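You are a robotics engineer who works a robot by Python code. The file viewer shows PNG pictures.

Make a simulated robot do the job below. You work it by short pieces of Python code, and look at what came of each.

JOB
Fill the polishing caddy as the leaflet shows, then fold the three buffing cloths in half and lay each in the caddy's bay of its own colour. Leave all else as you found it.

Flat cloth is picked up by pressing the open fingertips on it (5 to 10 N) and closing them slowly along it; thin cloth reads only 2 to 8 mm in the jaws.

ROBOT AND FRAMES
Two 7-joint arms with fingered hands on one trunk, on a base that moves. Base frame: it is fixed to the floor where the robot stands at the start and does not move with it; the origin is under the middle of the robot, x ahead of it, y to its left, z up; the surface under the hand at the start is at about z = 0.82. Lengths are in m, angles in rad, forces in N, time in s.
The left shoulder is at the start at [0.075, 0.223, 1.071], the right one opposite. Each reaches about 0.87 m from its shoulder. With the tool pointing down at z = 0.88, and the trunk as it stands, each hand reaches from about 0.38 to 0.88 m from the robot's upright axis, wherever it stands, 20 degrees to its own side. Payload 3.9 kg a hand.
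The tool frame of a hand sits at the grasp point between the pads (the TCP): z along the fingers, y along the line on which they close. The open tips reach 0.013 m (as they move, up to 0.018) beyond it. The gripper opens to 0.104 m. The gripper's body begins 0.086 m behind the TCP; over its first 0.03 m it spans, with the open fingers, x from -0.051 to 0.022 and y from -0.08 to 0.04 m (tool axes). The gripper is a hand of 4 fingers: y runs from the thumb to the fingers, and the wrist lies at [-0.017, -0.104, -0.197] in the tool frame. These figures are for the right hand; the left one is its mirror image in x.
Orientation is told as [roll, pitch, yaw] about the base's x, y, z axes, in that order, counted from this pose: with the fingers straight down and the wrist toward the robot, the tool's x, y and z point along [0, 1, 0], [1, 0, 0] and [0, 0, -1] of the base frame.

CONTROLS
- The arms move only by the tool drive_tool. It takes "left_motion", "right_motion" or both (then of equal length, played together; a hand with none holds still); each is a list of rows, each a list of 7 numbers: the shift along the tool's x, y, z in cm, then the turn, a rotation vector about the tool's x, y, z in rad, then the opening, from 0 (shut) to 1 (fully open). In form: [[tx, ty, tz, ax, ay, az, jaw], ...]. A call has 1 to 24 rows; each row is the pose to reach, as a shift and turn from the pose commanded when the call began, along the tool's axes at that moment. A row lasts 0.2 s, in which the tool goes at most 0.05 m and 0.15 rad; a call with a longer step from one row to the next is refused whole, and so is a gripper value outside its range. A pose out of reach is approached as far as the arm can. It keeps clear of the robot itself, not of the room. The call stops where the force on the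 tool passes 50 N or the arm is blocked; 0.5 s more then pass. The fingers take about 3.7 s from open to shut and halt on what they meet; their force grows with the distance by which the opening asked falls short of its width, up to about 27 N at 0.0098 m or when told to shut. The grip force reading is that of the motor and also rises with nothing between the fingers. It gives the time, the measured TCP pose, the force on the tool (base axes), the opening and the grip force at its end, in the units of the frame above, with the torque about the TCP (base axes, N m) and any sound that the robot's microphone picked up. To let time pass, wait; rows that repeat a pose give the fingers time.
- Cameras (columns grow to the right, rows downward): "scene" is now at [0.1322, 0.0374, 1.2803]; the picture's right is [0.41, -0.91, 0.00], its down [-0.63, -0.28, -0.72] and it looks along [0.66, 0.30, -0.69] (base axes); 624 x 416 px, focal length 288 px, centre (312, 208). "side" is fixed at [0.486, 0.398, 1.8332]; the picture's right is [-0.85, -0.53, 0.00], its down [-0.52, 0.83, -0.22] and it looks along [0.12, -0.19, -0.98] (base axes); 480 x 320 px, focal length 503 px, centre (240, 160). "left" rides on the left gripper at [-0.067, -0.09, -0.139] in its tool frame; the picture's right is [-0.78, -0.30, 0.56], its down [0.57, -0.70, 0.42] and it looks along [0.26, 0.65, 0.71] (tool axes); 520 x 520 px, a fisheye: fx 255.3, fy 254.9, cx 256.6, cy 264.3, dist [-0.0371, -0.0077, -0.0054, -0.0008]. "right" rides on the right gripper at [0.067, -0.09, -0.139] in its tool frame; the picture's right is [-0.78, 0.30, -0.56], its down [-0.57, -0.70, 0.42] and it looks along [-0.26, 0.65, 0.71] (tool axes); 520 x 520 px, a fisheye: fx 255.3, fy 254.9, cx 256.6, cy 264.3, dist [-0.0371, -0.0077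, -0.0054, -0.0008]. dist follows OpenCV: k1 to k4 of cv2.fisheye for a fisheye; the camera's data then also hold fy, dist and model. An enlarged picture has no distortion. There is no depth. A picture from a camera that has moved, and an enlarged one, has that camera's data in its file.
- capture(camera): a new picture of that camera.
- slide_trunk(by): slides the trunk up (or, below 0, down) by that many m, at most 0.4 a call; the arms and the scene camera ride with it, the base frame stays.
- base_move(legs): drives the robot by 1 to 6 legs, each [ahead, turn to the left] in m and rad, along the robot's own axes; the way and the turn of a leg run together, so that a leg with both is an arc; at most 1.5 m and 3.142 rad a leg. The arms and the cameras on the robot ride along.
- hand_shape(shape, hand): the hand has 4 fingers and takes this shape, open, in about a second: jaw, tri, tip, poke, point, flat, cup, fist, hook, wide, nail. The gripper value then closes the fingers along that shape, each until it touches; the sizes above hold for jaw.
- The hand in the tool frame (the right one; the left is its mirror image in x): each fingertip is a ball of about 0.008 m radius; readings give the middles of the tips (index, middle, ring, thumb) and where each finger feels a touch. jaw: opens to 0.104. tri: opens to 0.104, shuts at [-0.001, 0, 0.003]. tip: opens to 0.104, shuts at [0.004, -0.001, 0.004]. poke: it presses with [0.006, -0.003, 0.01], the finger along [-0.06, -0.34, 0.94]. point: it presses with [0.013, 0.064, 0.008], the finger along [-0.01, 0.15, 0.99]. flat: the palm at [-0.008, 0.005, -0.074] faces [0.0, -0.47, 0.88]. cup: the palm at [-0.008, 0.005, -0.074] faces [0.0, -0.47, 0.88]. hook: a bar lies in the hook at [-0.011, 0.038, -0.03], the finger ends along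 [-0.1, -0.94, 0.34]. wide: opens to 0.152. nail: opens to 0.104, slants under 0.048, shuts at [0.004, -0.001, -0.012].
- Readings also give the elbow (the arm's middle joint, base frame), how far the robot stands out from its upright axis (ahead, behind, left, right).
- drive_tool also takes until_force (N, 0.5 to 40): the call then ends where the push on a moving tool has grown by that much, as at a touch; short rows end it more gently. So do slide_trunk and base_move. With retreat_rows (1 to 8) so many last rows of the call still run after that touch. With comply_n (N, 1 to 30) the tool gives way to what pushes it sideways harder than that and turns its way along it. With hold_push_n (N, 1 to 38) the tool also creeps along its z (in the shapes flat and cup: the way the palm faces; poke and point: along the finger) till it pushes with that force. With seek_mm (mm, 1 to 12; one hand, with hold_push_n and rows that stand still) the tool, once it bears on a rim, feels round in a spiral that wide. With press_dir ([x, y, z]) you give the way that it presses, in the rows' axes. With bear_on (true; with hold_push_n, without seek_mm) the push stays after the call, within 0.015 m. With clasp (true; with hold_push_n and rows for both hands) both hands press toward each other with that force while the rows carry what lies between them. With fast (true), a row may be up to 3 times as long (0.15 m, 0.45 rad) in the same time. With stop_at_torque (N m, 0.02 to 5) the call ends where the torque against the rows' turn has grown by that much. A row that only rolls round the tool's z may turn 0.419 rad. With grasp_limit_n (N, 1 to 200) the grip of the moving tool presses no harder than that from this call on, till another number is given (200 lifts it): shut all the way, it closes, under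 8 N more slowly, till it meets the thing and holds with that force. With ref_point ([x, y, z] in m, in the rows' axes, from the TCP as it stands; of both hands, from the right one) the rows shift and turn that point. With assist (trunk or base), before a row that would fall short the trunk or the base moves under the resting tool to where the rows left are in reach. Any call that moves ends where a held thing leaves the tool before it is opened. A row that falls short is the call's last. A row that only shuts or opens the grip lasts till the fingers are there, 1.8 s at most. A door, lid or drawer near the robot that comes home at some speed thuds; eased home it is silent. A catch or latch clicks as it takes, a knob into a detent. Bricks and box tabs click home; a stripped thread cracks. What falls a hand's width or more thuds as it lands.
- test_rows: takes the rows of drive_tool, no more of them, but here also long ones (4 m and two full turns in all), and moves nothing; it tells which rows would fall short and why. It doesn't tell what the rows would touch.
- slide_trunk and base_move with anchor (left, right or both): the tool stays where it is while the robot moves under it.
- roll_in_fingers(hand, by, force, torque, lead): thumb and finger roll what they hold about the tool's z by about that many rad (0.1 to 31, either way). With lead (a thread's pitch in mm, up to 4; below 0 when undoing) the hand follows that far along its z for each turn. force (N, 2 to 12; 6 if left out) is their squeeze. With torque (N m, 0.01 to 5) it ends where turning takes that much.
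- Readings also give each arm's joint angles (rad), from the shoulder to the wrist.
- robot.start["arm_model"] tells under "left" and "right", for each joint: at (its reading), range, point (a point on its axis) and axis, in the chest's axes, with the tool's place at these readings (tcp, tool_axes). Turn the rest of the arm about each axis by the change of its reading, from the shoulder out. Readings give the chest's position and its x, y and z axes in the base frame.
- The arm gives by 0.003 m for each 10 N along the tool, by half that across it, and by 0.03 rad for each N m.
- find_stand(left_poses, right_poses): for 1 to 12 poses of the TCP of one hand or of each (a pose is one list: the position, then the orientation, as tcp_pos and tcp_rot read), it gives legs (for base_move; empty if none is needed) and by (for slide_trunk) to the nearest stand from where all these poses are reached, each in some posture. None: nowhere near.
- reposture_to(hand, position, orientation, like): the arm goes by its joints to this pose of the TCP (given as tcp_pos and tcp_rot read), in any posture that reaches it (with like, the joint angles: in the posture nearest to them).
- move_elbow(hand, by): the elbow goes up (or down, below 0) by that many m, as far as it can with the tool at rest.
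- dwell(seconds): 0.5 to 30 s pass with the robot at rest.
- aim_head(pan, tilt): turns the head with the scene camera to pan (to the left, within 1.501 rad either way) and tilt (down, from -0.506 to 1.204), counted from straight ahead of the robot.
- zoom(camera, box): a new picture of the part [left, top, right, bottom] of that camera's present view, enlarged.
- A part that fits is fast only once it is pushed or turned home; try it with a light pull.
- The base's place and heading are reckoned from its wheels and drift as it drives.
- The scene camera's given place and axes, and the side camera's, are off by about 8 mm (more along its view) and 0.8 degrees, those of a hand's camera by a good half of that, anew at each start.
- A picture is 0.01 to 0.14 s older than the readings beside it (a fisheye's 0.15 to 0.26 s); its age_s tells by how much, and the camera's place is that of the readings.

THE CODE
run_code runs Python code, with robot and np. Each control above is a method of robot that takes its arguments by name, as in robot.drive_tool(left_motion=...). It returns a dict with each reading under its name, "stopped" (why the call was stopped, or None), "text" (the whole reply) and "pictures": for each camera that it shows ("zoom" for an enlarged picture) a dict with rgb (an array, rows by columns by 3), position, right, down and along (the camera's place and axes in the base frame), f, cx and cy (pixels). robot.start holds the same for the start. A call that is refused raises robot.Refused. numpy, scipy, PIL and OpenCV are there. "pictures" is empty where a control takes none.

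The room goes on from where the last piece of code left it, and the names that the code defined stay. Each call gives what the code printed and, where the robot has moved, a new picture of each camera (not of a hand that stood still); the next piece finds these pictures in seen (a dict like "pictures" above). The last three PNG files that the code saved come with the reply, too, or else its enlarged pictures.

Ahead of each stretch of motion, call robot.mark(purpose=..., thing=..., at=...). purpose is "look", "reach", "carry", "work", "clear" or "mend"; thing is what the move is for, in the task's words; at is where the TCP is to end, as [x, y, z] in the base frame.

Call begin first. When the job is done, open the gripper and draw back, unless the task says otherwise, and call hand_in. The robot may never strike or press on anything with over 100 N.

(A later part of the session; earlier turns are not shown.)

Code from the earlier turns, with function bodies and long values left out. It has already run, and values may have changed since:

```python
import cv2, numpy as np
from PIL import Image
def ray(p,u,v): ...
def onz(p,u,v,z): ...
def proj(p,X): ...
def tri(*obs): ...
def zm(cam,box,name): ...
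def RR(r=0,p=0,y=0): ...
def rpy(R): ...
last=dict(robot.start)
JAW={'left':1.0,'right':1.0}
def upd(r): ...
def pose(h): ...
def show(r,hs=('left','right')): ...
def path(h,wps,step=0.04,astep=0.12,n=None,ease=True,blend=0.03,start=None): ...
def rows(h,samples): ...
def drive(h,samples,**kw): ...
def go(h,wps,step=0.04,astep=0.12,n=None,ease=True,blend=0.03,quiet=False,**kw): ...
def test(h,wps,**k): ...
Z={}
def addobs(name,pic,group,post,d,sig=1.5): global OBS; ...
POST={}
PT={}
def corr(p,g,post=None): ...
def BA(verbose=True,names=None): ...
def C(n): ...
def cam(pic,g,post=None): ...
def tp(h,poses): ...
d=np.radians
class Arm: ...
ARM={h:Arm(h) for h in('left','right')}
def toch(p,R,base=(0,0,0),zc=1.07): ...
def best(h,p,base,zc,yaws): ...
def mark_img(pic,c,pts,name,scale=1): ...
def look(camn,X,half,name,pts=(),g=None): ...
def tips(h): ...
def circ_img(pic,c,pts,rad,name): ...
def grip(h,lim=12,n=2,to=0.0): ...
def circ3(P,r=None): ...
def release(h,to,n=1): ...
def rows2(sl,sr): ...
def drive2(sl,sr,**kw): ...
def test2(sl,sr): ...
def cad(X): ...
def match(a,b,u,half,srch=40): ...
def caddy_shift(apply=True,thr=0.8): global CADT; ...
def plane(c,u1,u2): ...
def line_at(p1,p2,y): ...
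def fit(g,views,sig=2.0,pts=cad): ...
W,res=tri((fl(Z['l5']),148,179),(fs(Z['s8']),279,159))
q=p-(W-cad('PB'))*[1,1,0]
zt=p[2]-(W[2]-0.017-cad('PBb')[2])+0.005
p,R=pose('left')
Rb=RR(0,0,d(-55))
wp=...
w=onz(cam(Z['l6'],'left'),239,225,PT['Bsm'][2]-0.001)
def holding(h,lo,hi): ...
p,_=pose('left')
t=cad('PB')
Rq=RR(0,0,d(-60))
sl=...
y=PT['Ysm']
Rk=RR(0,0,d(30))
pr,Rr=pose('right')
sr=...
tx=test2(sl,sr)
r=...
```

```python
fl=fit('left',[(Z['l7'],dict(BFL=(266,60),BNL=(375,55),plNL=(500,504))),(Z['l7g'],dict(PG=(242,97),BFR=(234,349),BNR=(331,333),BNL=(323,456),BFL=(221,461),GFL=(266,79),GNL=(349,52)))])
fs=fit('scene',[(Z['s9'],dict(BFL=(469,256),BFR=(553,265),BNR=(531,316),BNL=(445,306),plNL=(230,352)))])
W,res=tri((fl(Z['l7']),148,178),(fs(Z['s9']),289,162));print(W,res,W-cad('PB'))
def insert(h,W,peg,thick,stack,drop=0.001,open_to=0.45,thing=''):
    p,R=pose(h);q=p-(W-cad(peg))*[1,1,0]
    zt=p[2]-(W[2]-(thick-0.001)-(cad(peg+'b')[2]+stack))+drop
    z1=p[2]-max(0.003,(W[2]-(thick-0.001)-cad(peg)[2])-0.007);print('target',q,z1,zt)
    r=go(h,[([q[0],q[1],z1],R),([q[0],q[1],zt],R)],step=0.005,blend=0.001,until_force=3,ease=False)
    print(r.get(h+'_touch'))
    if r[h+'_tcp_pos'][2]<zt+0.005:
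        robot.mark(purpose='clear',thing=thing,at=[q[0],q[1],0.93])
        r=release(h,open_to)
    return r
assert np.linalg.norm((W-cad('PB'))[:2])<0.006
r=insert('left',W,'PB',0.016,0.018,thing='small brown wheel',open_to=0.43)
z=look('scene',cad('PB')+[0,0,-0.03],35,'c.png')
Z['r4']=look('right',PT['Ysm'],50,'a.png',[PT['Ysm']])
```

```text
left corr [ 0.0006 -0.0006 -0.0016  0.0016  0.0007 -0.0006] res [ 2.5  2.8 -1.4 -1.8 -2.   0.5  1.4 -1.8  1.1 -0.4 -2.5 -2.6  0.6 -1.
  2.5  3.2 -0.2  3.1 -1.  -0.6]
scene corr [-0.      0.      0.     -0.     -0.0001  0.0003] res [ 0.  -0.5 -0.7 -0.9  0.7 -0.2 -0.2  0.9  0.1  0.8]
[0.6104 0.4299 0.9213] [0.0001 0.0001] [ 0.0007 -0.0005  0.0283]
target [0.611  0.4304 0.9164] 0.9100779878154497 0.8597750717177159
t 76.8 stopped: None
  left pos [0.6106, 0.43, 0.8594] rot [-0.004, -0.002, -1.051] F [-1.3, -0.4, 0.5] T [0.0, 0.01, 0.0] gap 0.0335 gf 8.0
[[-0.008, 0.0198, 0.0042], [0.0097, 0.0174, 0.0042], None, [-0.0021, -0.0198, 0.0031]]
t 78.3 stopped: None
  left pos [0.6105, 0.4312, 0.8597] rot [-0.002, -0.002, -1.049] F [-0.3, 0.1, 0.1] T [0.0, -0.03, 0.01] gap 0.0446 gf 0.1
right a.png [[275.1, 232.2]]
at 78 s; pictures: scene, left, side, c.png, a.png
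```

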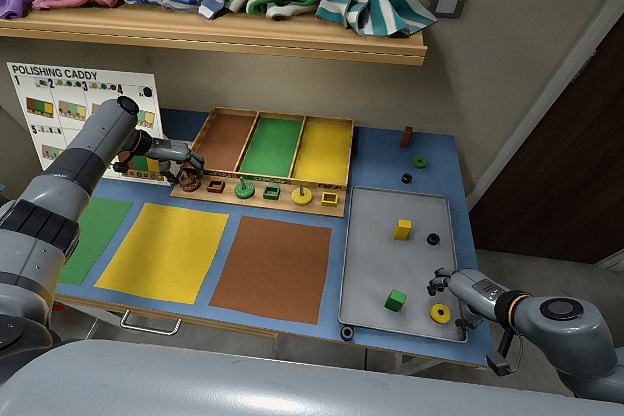

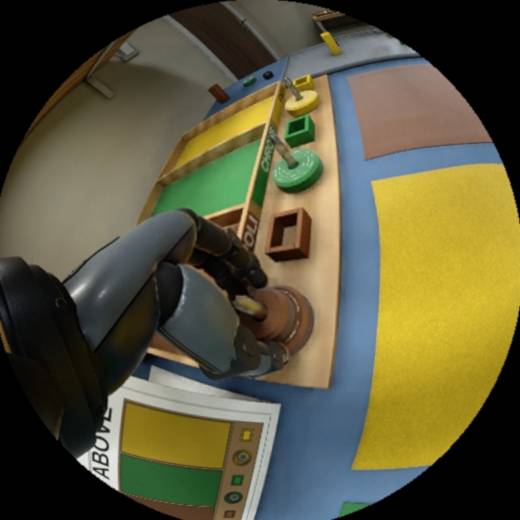

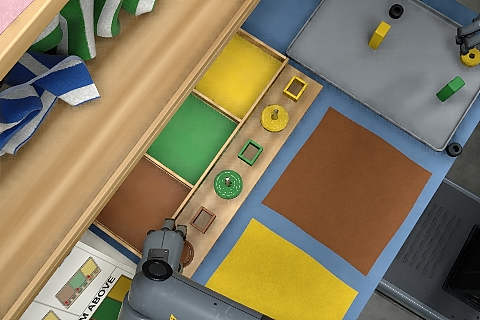

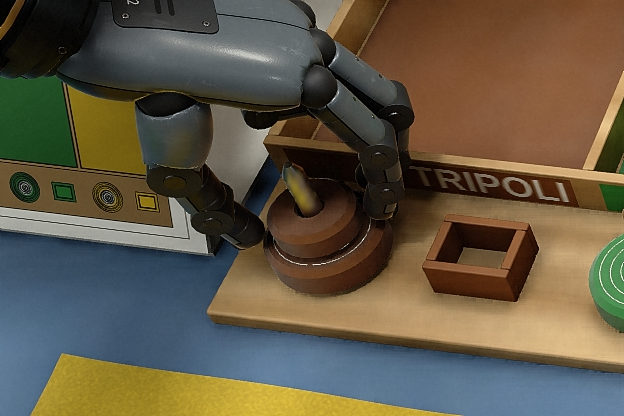

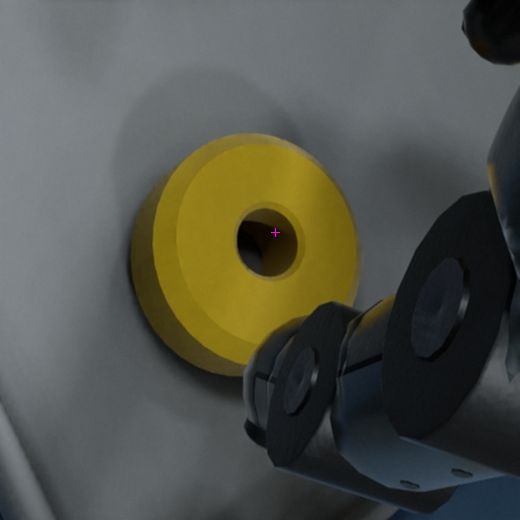

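```python
w=onz(cam(Z['r4'],'right'),268,241,PT['Ysm'][2]-0.002);print(w)
robot.mark(purpose='reach',thing='small yellow wheel',at=[w[0],w[1],0.835])
p,R=pose('left')
sl=path('left',[([p[0],p[1],0.925],R,0.43),([0.55,0.42,0.95],R,0.43),([0.42,0.42,0.96],R,0.42)],blend=0.015,step=0.035)
sr=path('right',[([w[0],w[1],0.8345],Rk,0.53)],n=len(sl))
r=drive2(sl,sr)
r=grip('right',12,1)
assert holding('right',0.028,0.042)
robot.mark(purpose='carry',thing='small yellow wheel',at=[0.595,0.1,0.86])
p,_=pose('right');t=cad('PY');Rq=RR(0,0,d(52))
wp=[([p[0],p[1],0.93],Rk),([0.42,-0.13,0.94],RR(0,0,d(40))),([t[0]-0.012,t[1]-0.015,0.93],Rq),([t[0]+0.0005,t[1]-0.001,0.917],Rq)]
tx=test('right',wp);print(tx)
if tx.startswith('every'):
    r=go('right',wp,blend=0.025)
    print(r['right_fingertips'],r['right_touch'])
    Z['r5']=look('right',cad('PY')+[0,0,-0.01],65,'a.png')
    Z['sd_z']=zm('side',[235,75,325,135],'b.png')
    Z['r5g']=look('right',(cad('GFL')+cad('PG'))/2,70,'c.png')
```

```text
[ 0.3125 -0.2394  0.8366]
t 80.7 stopped: None
  left pos [0.4202, 0.4199, 0.9594] rot [-0.002, -0.002, -1.047] F [0.1, 0.2, 0.4] T [0.01, 0.02, -0.02] gap 0.0443 gf 0.0
  right pos [0.3127, -0.2396, 0.834] rot [-0.002, 0.002, 0.522] F [0.0, 0.3, 0.3] T [-0.07, 0.02, -0.02] gap 0.0558 gf 0.1
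t 82.4 stopped: None
  right pos [0.3125, -0.2397, 0.8341] rot [-0.002, 0.002, 0.522] F [0.1, 0.3, 0.2] T [-0.06, 0.02, -0.01] gap 0.0338 gf 7.9
[[0.0102, 0.024, 0.0038], [-0.0107, 0.0234, 0.0035], [-0.0304, -0.0076, -0.0579], [0.0002, -0.028, 0.0026]] [('right_touch', [[0.0084, 0.0187, 0.0033], [-0.0089, 0.0187, 0.0036], None, [0.0012, -0.0219, 0.0037]])]
every row is in reach
right fingertips at the last pose, as now bent (base frame): [[0.605, 0.123, 0.915], [0.62, 0.11, 0.915], [0.616, 0.074, 0.977], [0.579, 0.077, 0.916]]
t 87.3 stopped: None
  right pos [0.5968, 0.0989, 0.9192] rot [0.0, -0.005, 0.904] F [-0.1, -0.2, 0.0] T [0.02, -0.01, 0.0] gap 0.0328 gf 8.3
[[0.0102, 0.024, 0.0038], [-0.0107, 0.0234, 0.0035], [-0.03, -0.0039, -0.0643], [0.0002, -0.028, 0.0026]] [[0.0074, 0.018, 0.0036], [-0.0086, 0.0175, 0.004], None, [0.0012, -0.0219, 0.0026]]
at 87 s; pictures: scene, right, left, side, a.png, b.png, c.png
```

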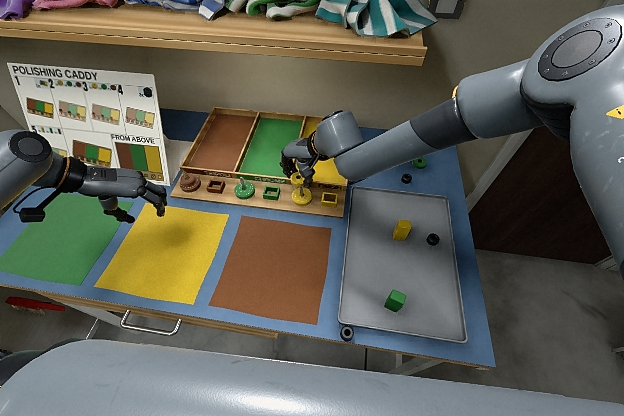

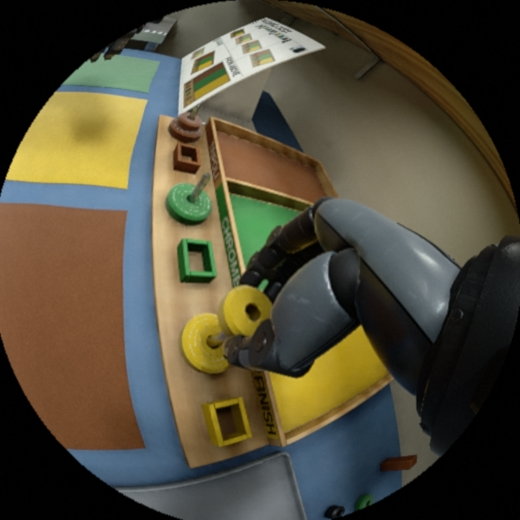

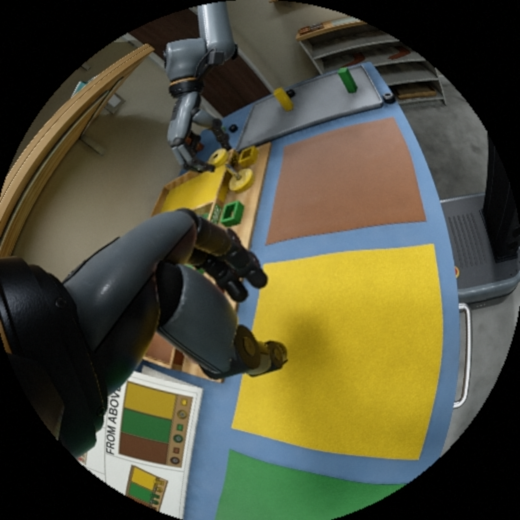

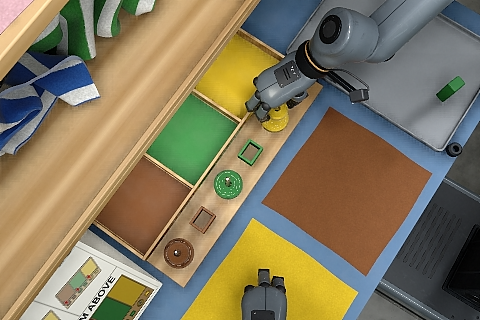

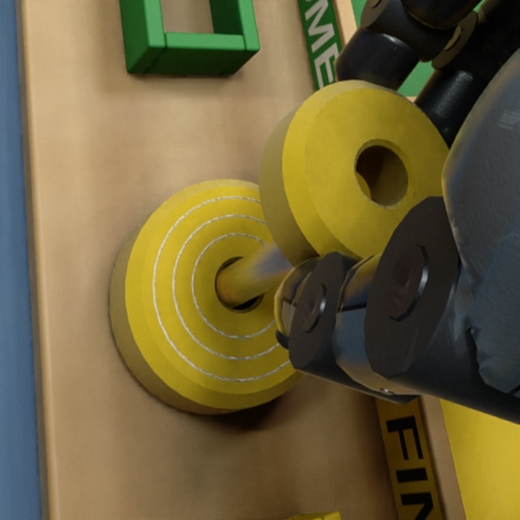

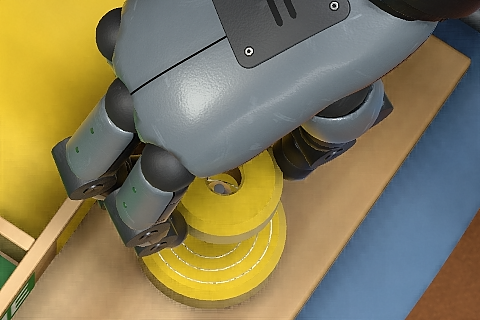

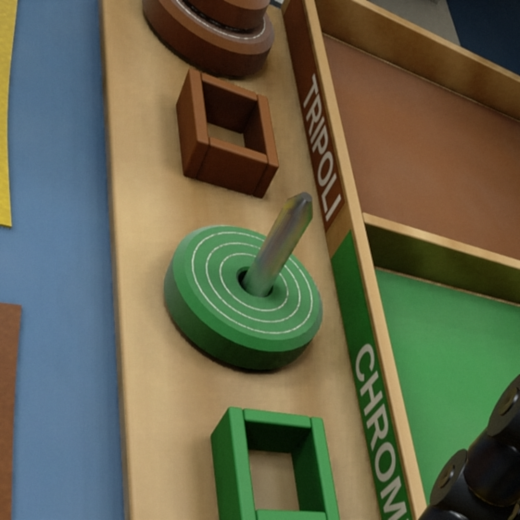

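```python
caddy_shift()
fr=fit('right',[(Z['r5'],dict(GNR=(148,48),GFR=(260,51))),(Z['r5g'],dict(PG=(305,197),GNL=(229,407),GFL=(322,417),BNL=(190,68),BFL=(267,96),BFR=(279,165),BNR=(195,143)))])
csd=cam(Z['sd_z'],'side','sd');print('tip pred',proj(csd,cad('PY')))
W,res=tri((fr(Z['r5']),381,174),(csd,224,179));print(W,res,W-cad('PY'))
print(last['right_joint angles'],last['right_elbow'])
assert np.linalg.norm((W-cad('PY'))[:2])<0.006
r=insert('right',W,'PY',0.016,0.018,thing='small yellow wheel',open_to=0.43)
z=look('scene',cad('PY')+[0,0,-0.03],35,'c.png')
print(last['right_joint angles'],last['right_elbow'],last['chest position'])
```

```text
Y [-23.2  -1.1] 0.22
G [ 3.9 -2.4] 0.99
B [ 3.3 -2.3] 0.95
CADT [ 0.0037 -0.0023  0.0039]
right corr [-0.0027  0.0055 -0.0017  0.0004  0.0021  0.0052] res [ 3.4 -0.4 -1.1  0.3 -0.9 -0.1  0.1 -0.5 -1.6  0.7 -0.6 -0.9 -2.5 -0.2
 -1.3  1.2  5.4 -0.4]
tip pred [218.8192 188.4903]
[0.5923 0.1063 0.9232] [0.0001 0.0001] [-0.0031  0.0054  0.0299]
[1.731, 0.408, -2.222, 1.468, 0.826, -0.136, 1.337] [0.379, -0.215, 1.3329]
Traceback (most recent call last):
  File "code48", line 7, in <module>
    assert np.linalg.norm((W-cad('PY'))[:2])<0.006
           ^^^^^^^^^^^^^^^^^^^^^^^^^^^^^^^^^^^^^^^
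AssertionError
at 87 s; pictures: 228_zoom.png, 229_zoom.png, 230_zoom.png
```

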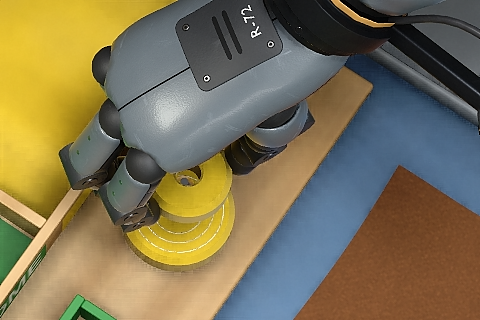

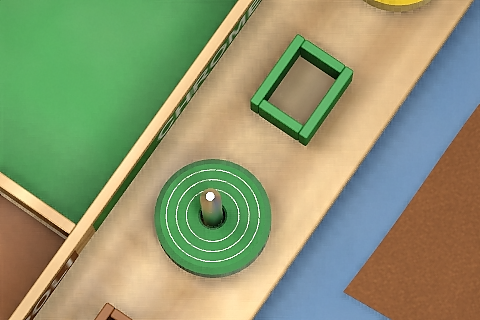

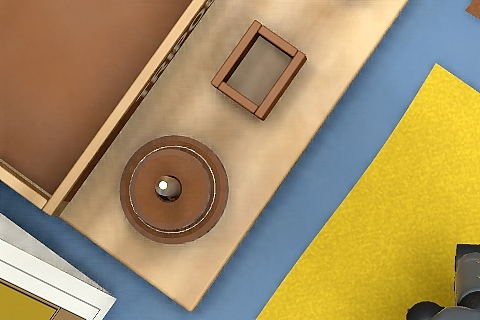

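```python
W2=W+np.array([0.0004,0.0001,0])
r=insert('right',W2,'PY',0.016,0.018,thing='small yellow wheel',open_to=0.43)
z=look('scene',cad('PY')+[0,0,-0.03],35,'c.png')
print(last['right_joint angles'],last['right_elbow'],last['chest position'])
print(PT['Gsm'],PT['C3'],PT['BbarT'],PT['C1'])
```

```text
target [0.5995 0.0934 0.9192] 0.9112742521332414 0.8598294513643653
t 90.5 stopped: None
  right pos [0.5993, 0.0935, 0.8593] rot [-0.002, -0.005, 0.906] F [-0.1, 0.0, -0.3] T [0.01, -0.02, 0.0] gap 0.0328 gf 8.1
[[0.0081, 0.0181, 0.0041], [-0.0088, 0.0175, 0.0036], None, [0.0009, -0.0222, 0.0029]]
t 92.0 stopped: None
  right pos [0.5993, 0.0936, 0.8594] rot [-0.002, -0.005, 0.906] F [-0.1, -0.1, 0.0] T [0.01, -0.03, 0.0] gap 0.0443 gf 0.1
[1.546, 0.361, -2.176, 1.319, 0.747, -0.143, 1.288] [0.3798, -0.218, 1.2739] [0.0003, 0.0004, 1.2805]
[ 0.7722 -0.2424  0.8329] [ 0.7016 -0.1977  0.8369] [ 0.8561 -0.2016  0.8829] [ 0.4976 -0.247   0.8427]
at 92 s; pictures: scene, right, side, c.png
```

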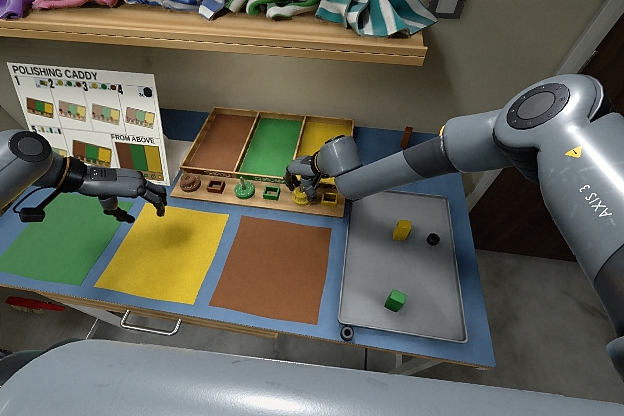

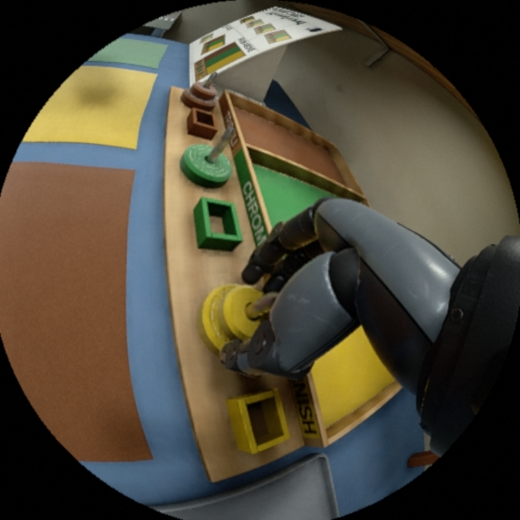

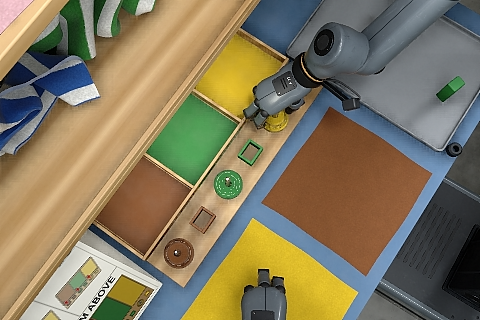

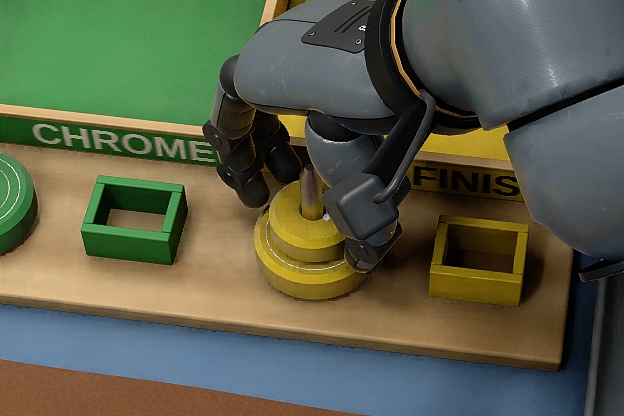

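```python
p,R=pose('right');g=PT['Gsm'];t=cad('PG')
Rg=RR(0,0,d(-8))
print(test('right',[([p[0],p[1],0.925],R),([0.6,-0.15,0.935],RR(0,0,d(25))),([g[0]-.01,g[1],0.92],Rg),([g[0],g[1],0.83],Rg)]))
print(test('right',[([p[0],p[1],0.925],R),([t[0],t[1],0.925],RR(0,0,d(48))),([t[0],t[1],0.86],RR(0,0,d(48)))]))
def reach(h,p,R,base=(0,0,0),zc=1.28,q=None):
    pc,Rc=toch(p,R,base,zc);q,e,m,P=ARM[h].ik(pc,Rc,ARM[h].q0 if q is None else q,it=50)
    return round(e,4),np.round(q,2),round(m.min(),2)
for zc in(1.28,1.24,1.2,1.16,1.12):
    print(zc,reach('right',[g[0],g[1],.83],Rg,zc=zc),reach('right',[t[0],t[1],.86],RR(0,0,d(48)),zc=zc))
for zc in(1.28,1.22,1.18):
    print('left',zc,[reach('left',[.251,-.04,.832],RR(0,0,d(y)),zc=zc)[::2] for y in(0,-45,-70,-90)])
```

```text
every row is in reach
right fingertips at the last pose, as now bent (base frame): [[0.802, -0.237, 0.823], [0.8, -0.258, 0.824], [0.761, -0.272, 0.883], [0.74, -0.238, 0.825]]
right hand would fall short: row 8, 9 (row 8: the arm would meet the robot's body; short by 0.007 m and 0.0 rad; the last pose is in reach with the trunk moved by -0.05 m; with assist the robot looks for a place from which the rows are in reach)
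right fingertips at the last pose, as now bent (base frame): [[0.615, 0.294, 0.855], [0.63, 0.28, 0.856], [0.62, 0.24, 0.915], [0.58, 0.242, 0.857]]
1.28 (np.float64(0.0), array([ 0.98,  0.38, -1.08,  0.53,  0.75, -0.62,  0.75]), np.float64(0.5)) (np.float64(0.0053), array([ 1.36, -0.34, -1.8 ,  0.41,  1.53, -0.49,  0.35]), np.float64(0.06))
1.24 (np.float64(0.0), array([ 0.94,  0.49, -0.97,  0.78,  0.65, -0.77,  0.78]), np.float64(0.75)) (np.float64(0.0), array([ 1.35, -0.18, -1.55,  0.68,  1.17, -0.62,  0.49]), np.float64(0.22))
1.2 (np.float64(0.0), array([ 0.94,  0.57, -0.93,  0.93,  0.65, -0.88,  0.79]), np.float64(0.9)) (np.float64(0.0), array([ 1.37, -0.09, -1.45,  0.84,  1.08, -0.72,  0.55]), np.float64(0.32))
1.16 (np.float64(0.0), array([ 0.95,  0.62, -0.89,  1.04,  0.67, -0.97,  0.79]), np.float64(1.0)) (np.float64(0.0), array([ 1.4 , -0.03, -1.38,  0.95,  1.06, -0.81,  0.56]), np.float64(0.37))
1.12 (np.float64(0.0), array([ 0.98,  0.67, -0.86,  1.12,  0.7 , -1.05,  0.78]), np.float64(0.96)) (np.float64(0.0), array([ 1.44,  0.01, -1.32,  1.01,  1.08, -0.89,  0.56]), np.float64(0.42))
left 1.28 [(np.float64(0.0), np.float64(0.51)), (np.float64(0.0), np.float64(0.31)), (np.float64(0.0), np.float64(0.26)), (np.float64(0.0), np.float64(0.27))]
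left 1.22 [(np.float64(0.0), np.float64(0.37)), (np.float64(0.0), np.float64(0.15)), (np.float64(0.0), np.float64(0.11)), (np.float64(0.0), np.float64(0.12))]
left 1.18 [(np.float64(0.0), np.float64(0.3)), (np.float64(0.0), np.float64(0.08)), (np.float64(0.0), np.float64(0.04)), (np.float64(0.0), np.float64(0.04))]
at 92 s; pictures: scene, side
```

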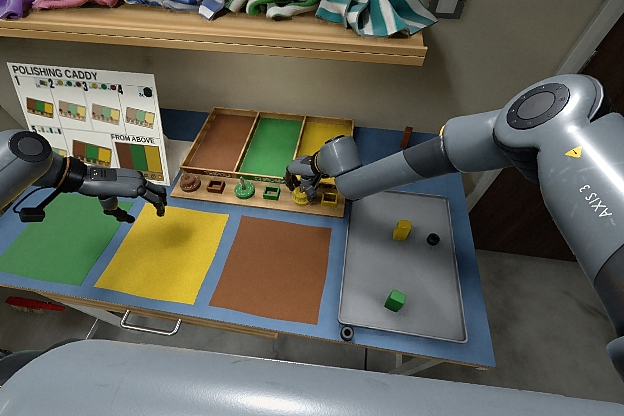

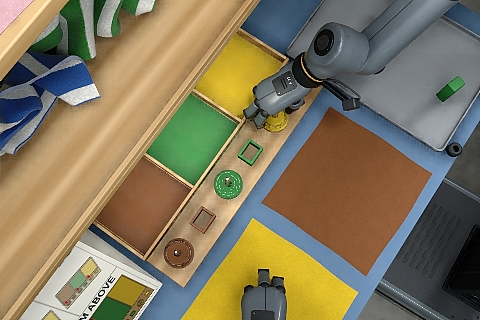

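```python
p,R=pose('right');g=PT['Gsm']
Rg=RR(0,0,d(-3))
robot.mark(purpose='reach',thing='small green wheel',at=[g[0],g[1],0.83])
r=go('right',[([p[0],p[1],0.925],R,0.43),([0.6,-0.16,0.94],RR(0,0,d(25)),0.5),([g[0],g[1]-.002,0.942],Rg,0.53)],blend=0.018)
if not r['stopped']:
    r=upd(robot.slide_trunk(by=-0.065));show(r);print(r['chest position'],r['right_joint angles'],r['right_elbow'])
    Z['r6']=look('right',PT['Gsm'],60,'a.png',[PT['Gsm'],PT['C3']])
    Z['r6b']=look('right',PT['C3'],45,'b.png',[PT['C3']])
```

```text
t 95.3 stopped: None
  right pos [0.7722, -0.2453, 0.9407] rot [0.003, 0.005, -0.054] F [0.4, -0.1, 0.0] T [-0.01, 0.04, 0.01] gap 0.0536 gf 0.1
t 96.6 stopped: None
  left pos [0.4196, 0.4197, 0.8952] rot [-0.002, -0.002, -1.047] F [-0.1, 0.4, 0.0] T [-0.04, -0.02, 0.0] gap 0.0443 gf 0.1
  right pos [0.7724, -0.2455, 0.8757] rot [0.002, 0.003, -0.054] F [-0.2, 0.1, -0.1] T [-0.01, -0.03, -0.01] gap 0.0536 gf 0.0
[0.0, 0.0002, 1.2144] [1.524, 0.742, -2.103, 1.101, 1.375, -0.431, 1.094] [0.362, -0.3211, 1.2359]
right a.png [[284.4, 227.8], [-108.5, 500.8]]
right b.png [[326.2, 191.9]]
at 97 s; pictures: scene, right, left, side, a.png, b.png
```

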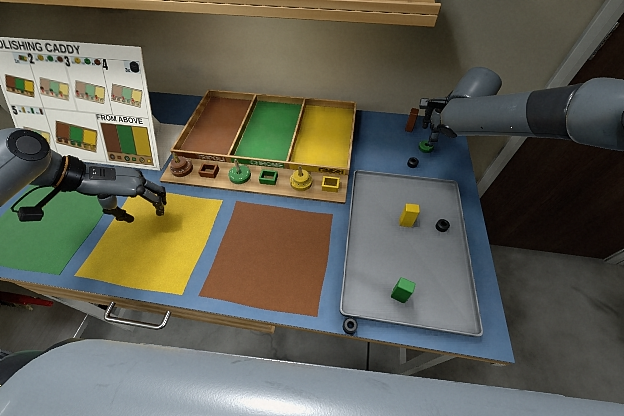

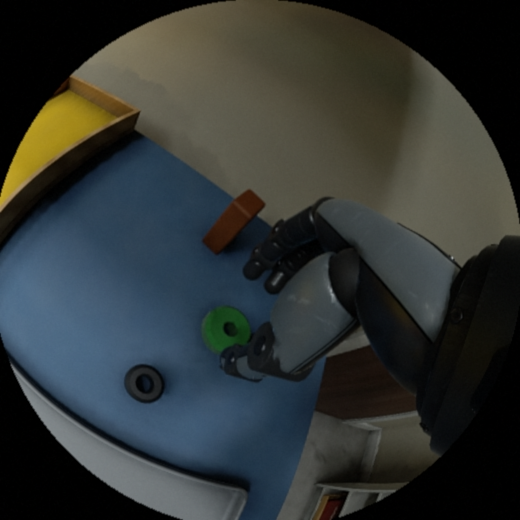

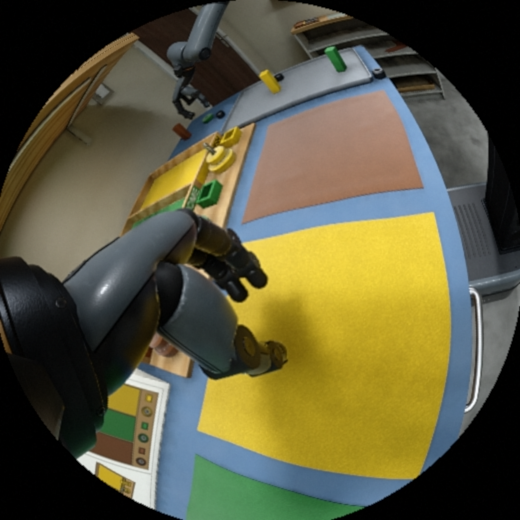

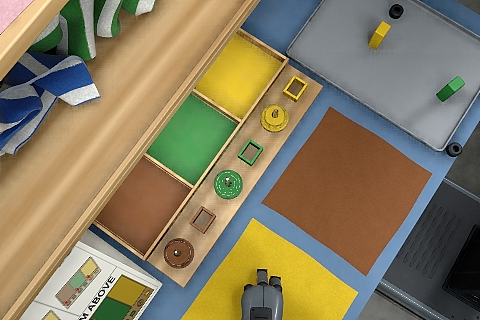

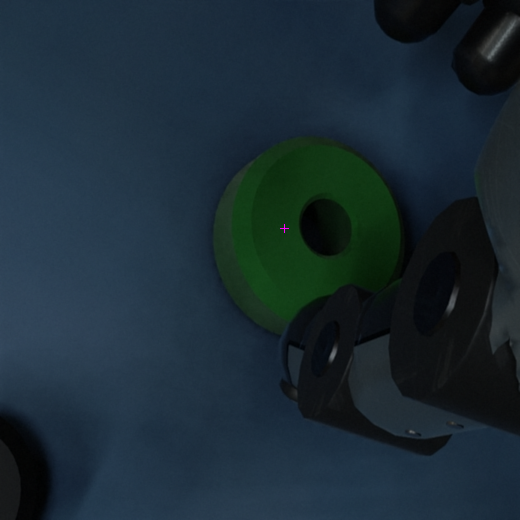

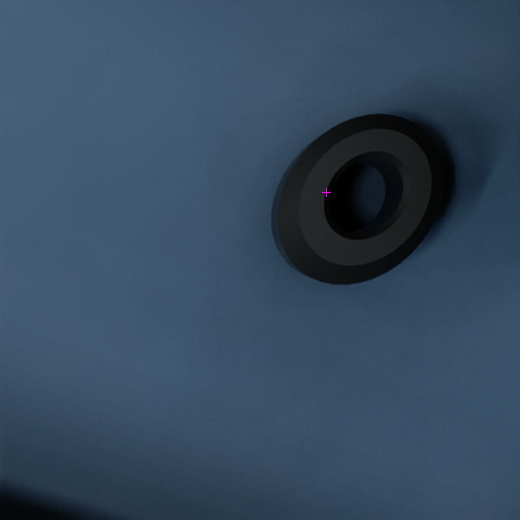

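```python
c=cam(Z['r6'],'right');cb=cam(Z['r6b'],'right')
for dz in(-.004,0,.004):
    print(dz,onz(c,325,226,PT['Gsm'][2]-.001+dz)-PT['Gsm'],onz(cb,364,196,PT['C3'][2]+dz)-PT['C3'])
# size based depth: widest rim points of the wheel, across the view
for z in(.825,.829,.833):
    P=np.array([onz(c,*u,z) for u in[(312,137),(403,230),(232,235),(257,163),(385,170),(260,305)]]);print(z,circ3(P))
Z['s10']=look('scene',PT['Gsm']+[0,0,.02],30,'a.png',[PT['Gsm'],PT['C3'],PT['BbarT']])
circ_img(Z['s10'],cam(Z['s10'],'scene','s3'),tips('right')+[PT['Gsm']],.008,'a.png')
```

```text
-0.004 [ 0.0073 -0.0108 -0.005 ] [ 0.0018 -0.0071 -0.004 ]
0 [ 0.0054 -0.0092 -0.001 ] [ 0.0015 -0.0066  0.    ]
0.004 [ 0.0035 -0.0077  0.003 ] [ 0.0012 -0.0061  0.004 ]
0.825 (array([ 0.7797, -0.2546]), np.float64(0.0230284782779978))
0.829 (array([ 0.7778, -0.253 ]), np.float64(0.02255360368340187))
0.833 (array([ 0.776 , -0.2515]), np.float64(0.022078729088805368))
scene a.png [[294.3, 241.7], [203.0, 349.2], [209.7, 9.1]]
at 97 s; pictures: a.png
```

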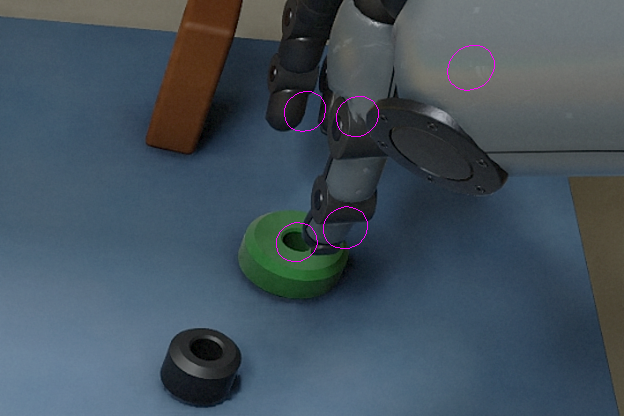

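```python
w=onz(c,325,226,PT['Gsm'][2]+0.004);print(w)
r=go('right',[([w[0],w[1],0.862],Rg,0.53),([w[0],w[1],0.8345],Rg,0.53)],step=0.007,blend=0.002,until_force=2.5)
r=grip('right',12,1)
z=look('right',np.array(last['right_tcp_pos']),55,'a.png')
z=look('scene',PT['Gsm']+[0,0,.01],25,'b.png')
```

```text
[ 0.7752 -0.2497  0.8369]
t 99.0 stopped: None
  right pos [0.7754, -0.2491, 0.8338] rot [0.002, 0.004, -0.052] F [0.0, 0.1, 0.0] T [-0.03, 0.0, 0.01] gap 0.0536 gf 0.1
t 100.7 stopped: None
  right pos [0.7754, -0.2491, 0.8338] rot [0.002, 0.004, -0.052] F [0.0, 0.0, 0.4] T [-0.01, 0.02, 0.01] gap 0.0317 gf 12.0
[[0.0088, 0.0227, 0.0036], [-0.0108, 0.0241, 0.004], [-0.0293, -0.0076, -0.0586], [-0.0003, -0.0267, 0.0027]] [('right_touch', [[0.0069, 0.0181, 0.004], [-0.0095, 0.0195, 0.0034], None, [-0.001, -0.0212, 0.0032]])]
at 101 s; pictures: scene, right, side, a.png, b.png
```

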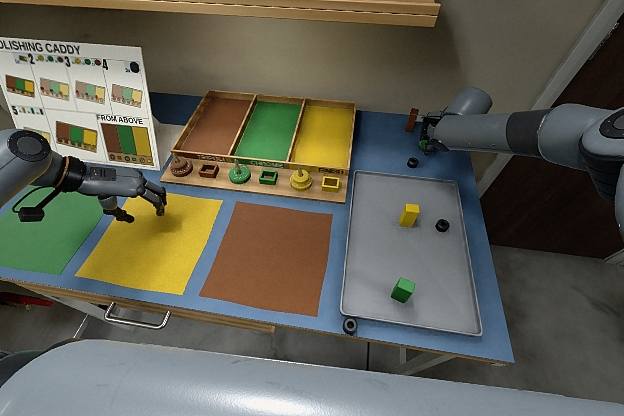

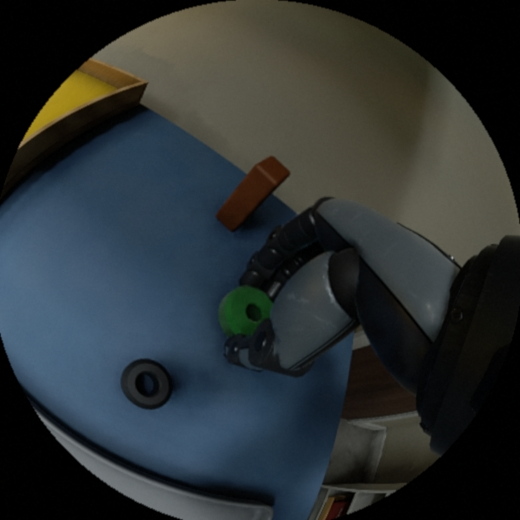

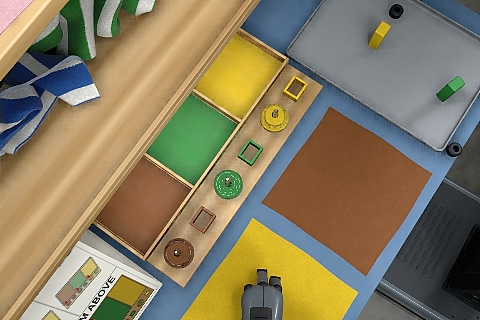

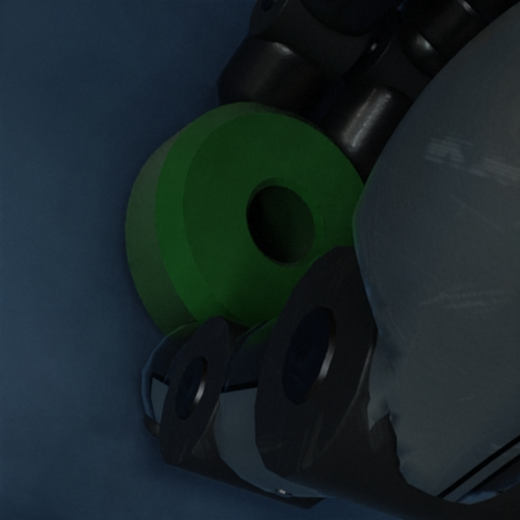

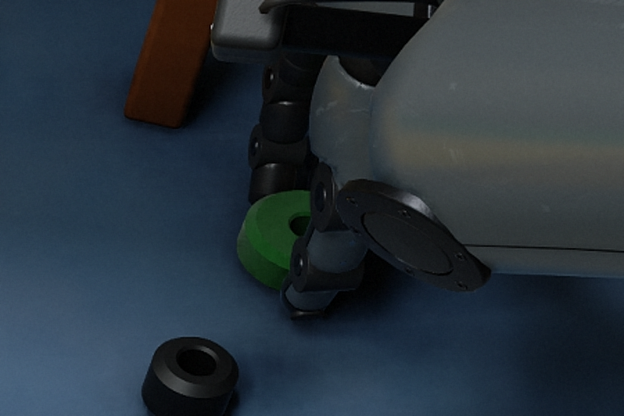

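```python
robot.mark(purpose='carry',thing='small green wheel',at=[0.604,0.26,0.86])
p,R=pose('right');t=cad('PG');Rq=RR(0,0,d(48))
wp=[([p[0],p[1],0.885],R),([0.62,-0.17,0.935],RR(0,0,d(18))),([0.585,0.1,0.94],RR(0,0,d(40))),([t[0]-0.003,t[1]-0.025,0.932],Rq),([t[0]+0.003,t[1]-0.006,0.920],Rq)]
tx=test('right',wp+[([t[0]+0.003,t[1]-0.006,0.857],Rq)]);print(tx)
if tx.startswith('every'):
    r=go('right',wp,blend=0.03)
    print(r['right_fingertips'],r['right_touch'],r['right_joint angles'])
    Z['r7']=look('right',cad('PG')+[0,0,-0.01],65,'a.png')
    Z['sd_z']=look('side',cad('PG')+[0,0,0.02],30,'b.png')
    Z['r7g']=look('right',(cad('BFL')+cad('PB'))/2+[0,-.02,0],70,'c.png')
```

```text
every row is in reach
right fingertips at the last pose, as now bent (base frame): [[0.613, 0.283, 0.852], [0.629, 0.27, 0.852], [0.622, 0.234, 0.915], [0.586, 0.239, 0.853]]
t 104.8 stopped: None
  right pos [0.6045, 0.2604, 0.9184] rot [0.004, 0.004, 0.838] F [-0.1, -0.2, 0.0] T [0.01, 0.0, 0.0] gap 0.031 gf 12.0
[[0.0096, 0.023, 0.0047], [-0.0111, 0.023, 0.0036], [-0.0298, -0.0044, -0.0646], [-0.0003, -0.0267, 0.0027]] [[0.007, 0.0179, 0.0055], [-0.0093, 0.0189, 0.0045], None, [-0.0004, -0.0215, 0.0035]] [1.73, 0.003, -1.861, 1.0, 1.55, -0.527, 0.691]
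at 105 s; pictures: scene, right, side, a.png, b.png, c.png
```

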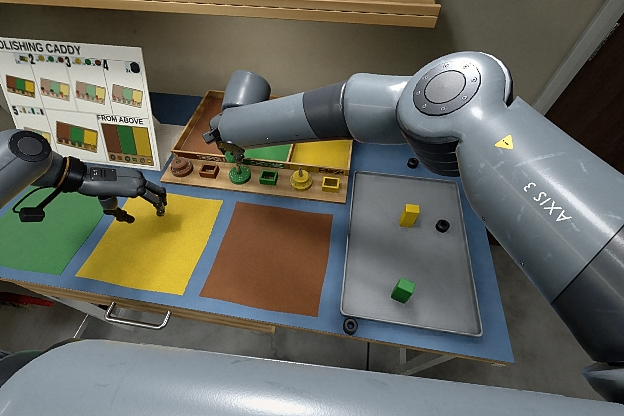

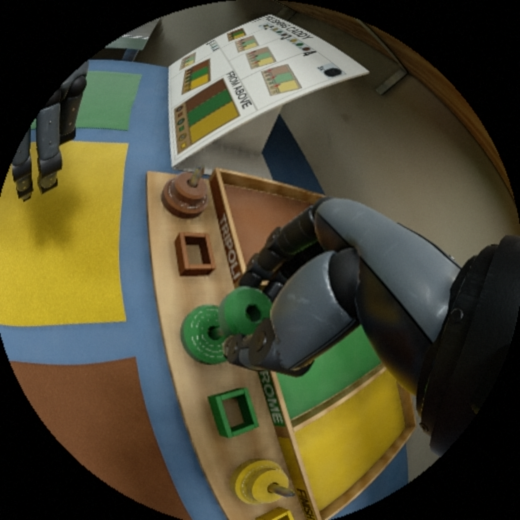

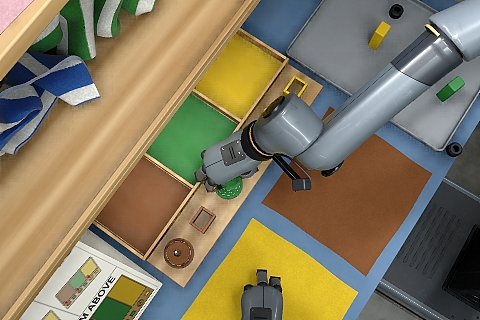

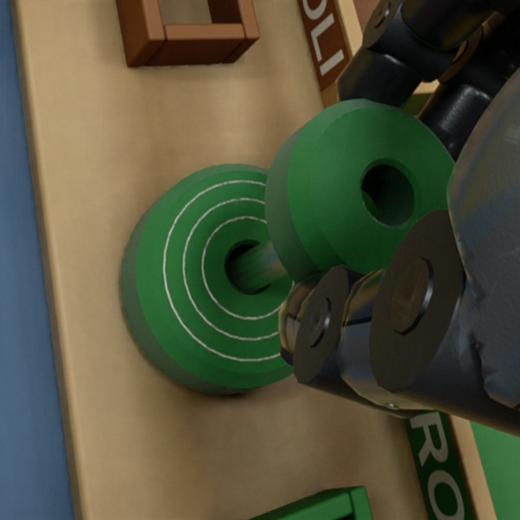

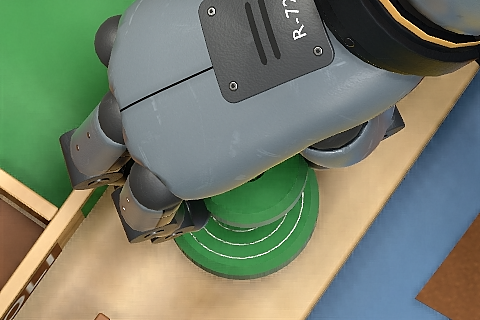

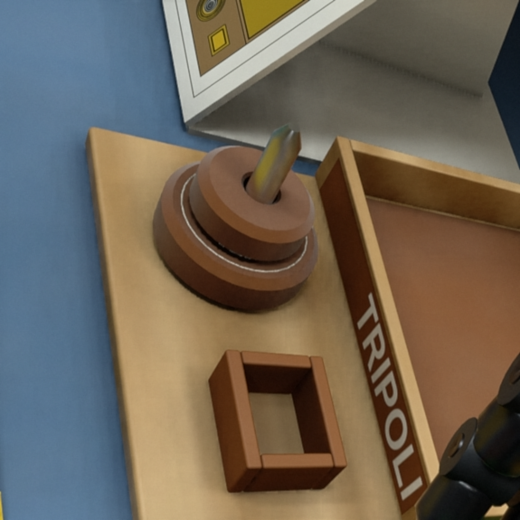

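```python
Z['r7y']=zm('right',[195,375,305,510],'a.png')
fr=fit('right',[(Z['r7'],dict(BNR=(149,40),BFR=(260,38),GFL=(365,486))),(Z['r7g'],dict(PB=(287,131),BNL=(226,349),BFL=(323,356),BFR=(347,466),BNR=(247,469),plNL=(90,128)))])
p,R=pose('right')
for dz in(0.003,0.0055,0.008):
    W=onz(fr(Z['r7']),387,193,p[2]+POST['_t'][2]+dz);print(dz,W,W-cad('PG'))
cs=cam(Z['sd_z'],'side','sd')
W=onz(fr(Z['r7']),387,193,p[2]+POST['_t'][2]+0.0055)
im=cv2.resize(Z['sd_z']['rgb'],None,fx=2,fy=2,interpolation=cv2.INTER_CUBIC)
for dz,rad in((-0.003,.021),(-0.012,.021)):
    pl=np.array([proj(cs,W+[rad*np.cos(a),rad*np.sin(a),dz])*2 for a in np.linspace(0,6.283,40)])
    for q in pl: cv2.circle(im,tuple(np.round(q).astype(int)),1,(255,0,255),-1)
Image.fromarray(im[200:600,300:750]).resize((900,800),Image.BICUBIC).save('b.png')
```

```text
right corr [-0.0053  0.0027 -0.0033  0.0027  0.0047  0.0036] res [ 4.1  2.  -2.  -0.7 -1.3 -0.7  4.2 -2.7 -0.4  0.3 -5.1  0.3 -1.7 -0.2
  4.   0.9 -2.2  0.4]
0.003 [0.5989 0.265  0.9181] [-0.003  -0.0006  0.0248]
0.0055 [0.5971 0.2645 0.9206] [-0.0048 -0.001   0.0273]
0.008 [0.5952 0.2641 0.9231] [-0.0067 -0.0015  0.0298]
at 105 s; pictures: a.png, b.png
```

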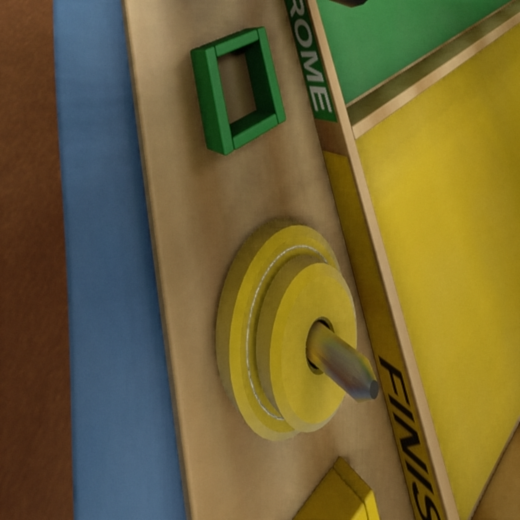

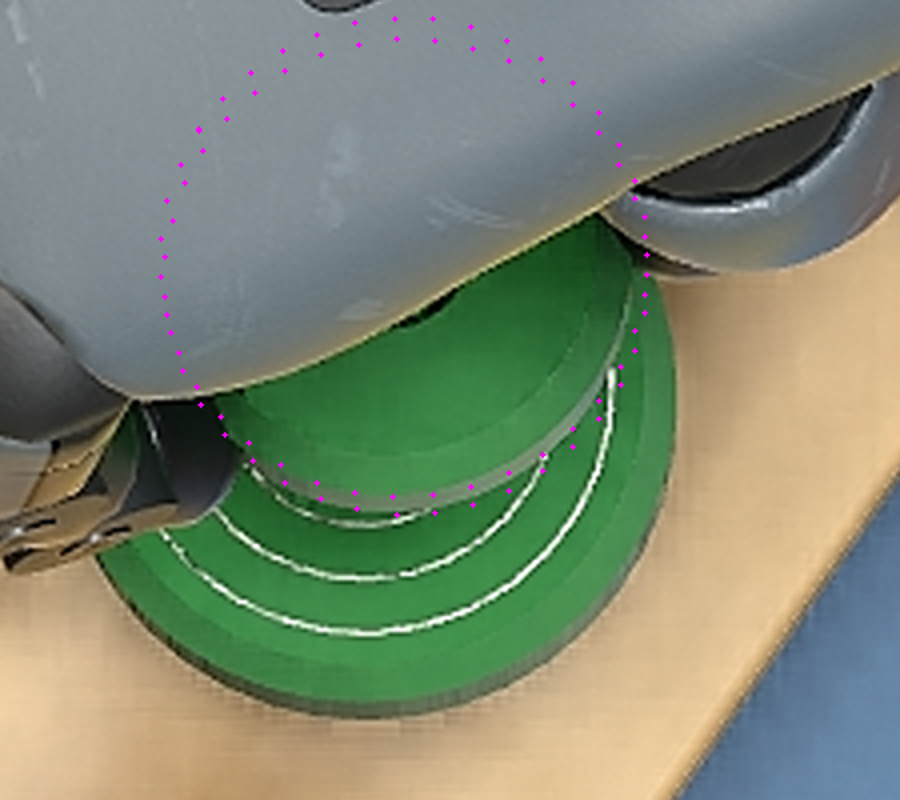

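```python
W=cad('PG')+[-0.0040,-0.0006,0.0268]
r=insert('right',W,'PG',0.016,0.018,thing='small green wheel',open_to=0.43)
z=look('scene',cad('PG')+[0,0,-0.03],35,'c.png')
print(last['right_joint angles'],last['right_elbow'],last['chest position'])
for y in(-60,-75,-90,-105):
    Rb=RR(0,0,d(y));print(y,test('left',[([0.33,0.1,0.92],Rb),([.251,-.04,.89],Rb),([.251,-.04,.832],Rb)])[:260])
```

```text
target [0.6085 0.261  0.9184] 0.9136 0.862816214142322
t 107.8 stopped: None
  right pos [0.6082, 0.2607, 0.8628] rot [0.002, 0.003, 0.839] F [0.0, 0.7, 0.7] T [-0.04, 0.03, 0.01] gap 0.032 gf 11.8
[[0.0069, 0.0182, 0.0034], [-0.0091, 0.018, 0.0044], None, [0.0002, -0.0213, 0.0021]]
t 109.3 stopped: None
  right pos [0.6084, 0.2604, 0.8629] rot [0.002, 0.002, 0.839] F [0.2, -0.1, 0.3] T [-0.02, 0.03, 0.01] gap 0.0439 gf 0.0
[1.504, -0.091, -1.723, 0.81, 1.363, -0.572, 0.581] [0.3459, -0.0931, 1.1719] [0.0001, 0.0004, 1.2148]
-60 left hand would fall short: row 8, 9, 10, 11, 12, 13, 14, 15 (row 8: joint 2, 4, 5 at its end (1 is at the shoulder); short by 0.032 m and 0.017 rad; another posture of the arm reaches the last pose; with assist the robot looks for a place from which the rows 
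-75 left hand would fall short: row 9, 10, 11, 12, 13, 14, 15 (row 9: joint 2, 4 at its end (1 is at the shoulder); short by 0.041 m and 0.017 rad; another posture of the arm reaches the last pose; with assist the robot looks for a place from which the rows are in
-90 left hand would fall short: row 9, 10, 11, 12, 13, 14, 15 (row 9: joint 4, 6 at its end (1 is at the shoulder); short by 0.021 m and 0.035 rad; another posture of the arm reaches the last pose; with assist the robot looks for a place from which the rows are in
-105 every row is in reach
left fingertips at the last pose, as now bent (base frame): [[0.232, -0.066, 0.828], [0.253, -0.072, 0.828], [0.28, -0.041, 0.886], [0.257, -0.01, 0.829]]
at 109 s; pictures: scene, right, side, c.png
```

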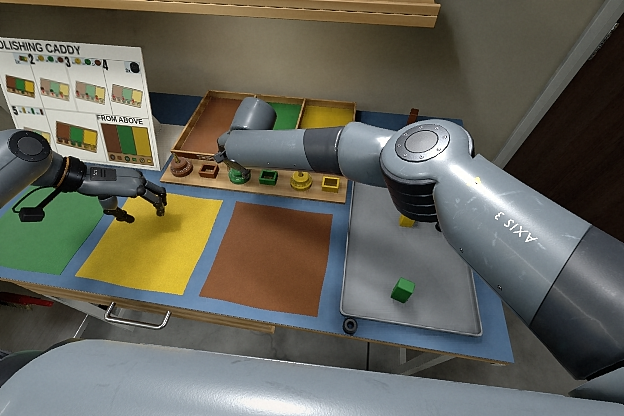

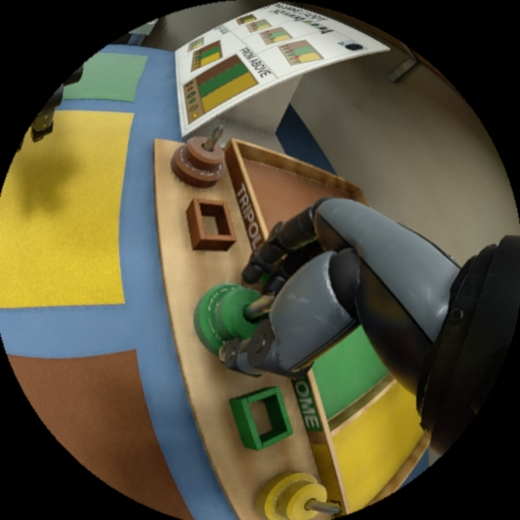

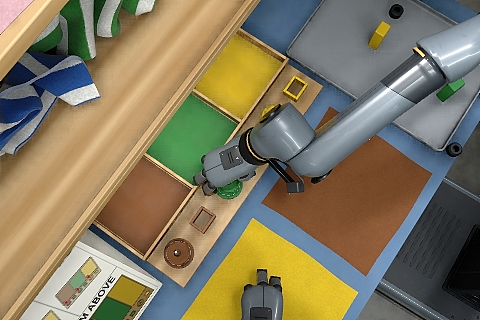

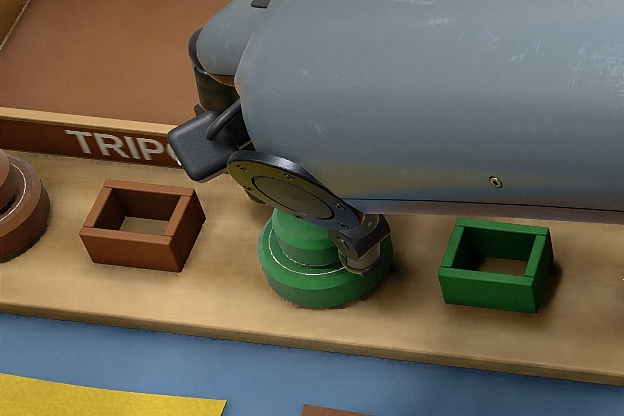

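```python
p,R=pose('right');g=PT['C3']+[0.0012,-0.006,0]
Rg=RR(0,0,d(12))
robot.mark(purpose='reach',thing='black collar',at=[g[0],g[1],0.835])
wp=[([p[0],p[1],0.928],R,0.43),([0.59,0.1,0.94],RR(0,0,d(38)),0.42),([0.665,-0.17,0.925],Rg,0.4),([g[0],g[1],0.88],Rg,0.4)]
tx=test('right',wp+[([g[0],g[1],0.834],Rg)]);print(tx)
if tx.startswith('every'):
    r=go('right',wp,blend=0.018)
    Z['r8']=look('right',PT['C3'],45,'a.png',[g])
    Z['s11']=look('scene',PT['C3']+[0,0,.02],30,'b.png')
    circ_img(Z['s11'],cam(Z['s11'],'scene','s3'),tips('right')+[PT['C3']],.008,'b.png')
```

```text
every row is in reach
right fingertips at the last pose, as now bent (base frame): [[0.731, -0.188, 0.832], [0.734, -0.209, 0.832], [0.702, -0.235, 0.891], [0.671, -0.211, 0.833]]
t 113.0 stopped: None
  right pos [0.7024, -0.2045, 0.8817] rot [0.0, -0.004, 0.213] F [0.2, -0.3, 0.4] T [0.02, 0.04, 0.02] gap 0.041 gf 0.0
right a.png [[313.4, 253.3]]
at 113 s; pictures: scene, right, side, a.png, b.png
```

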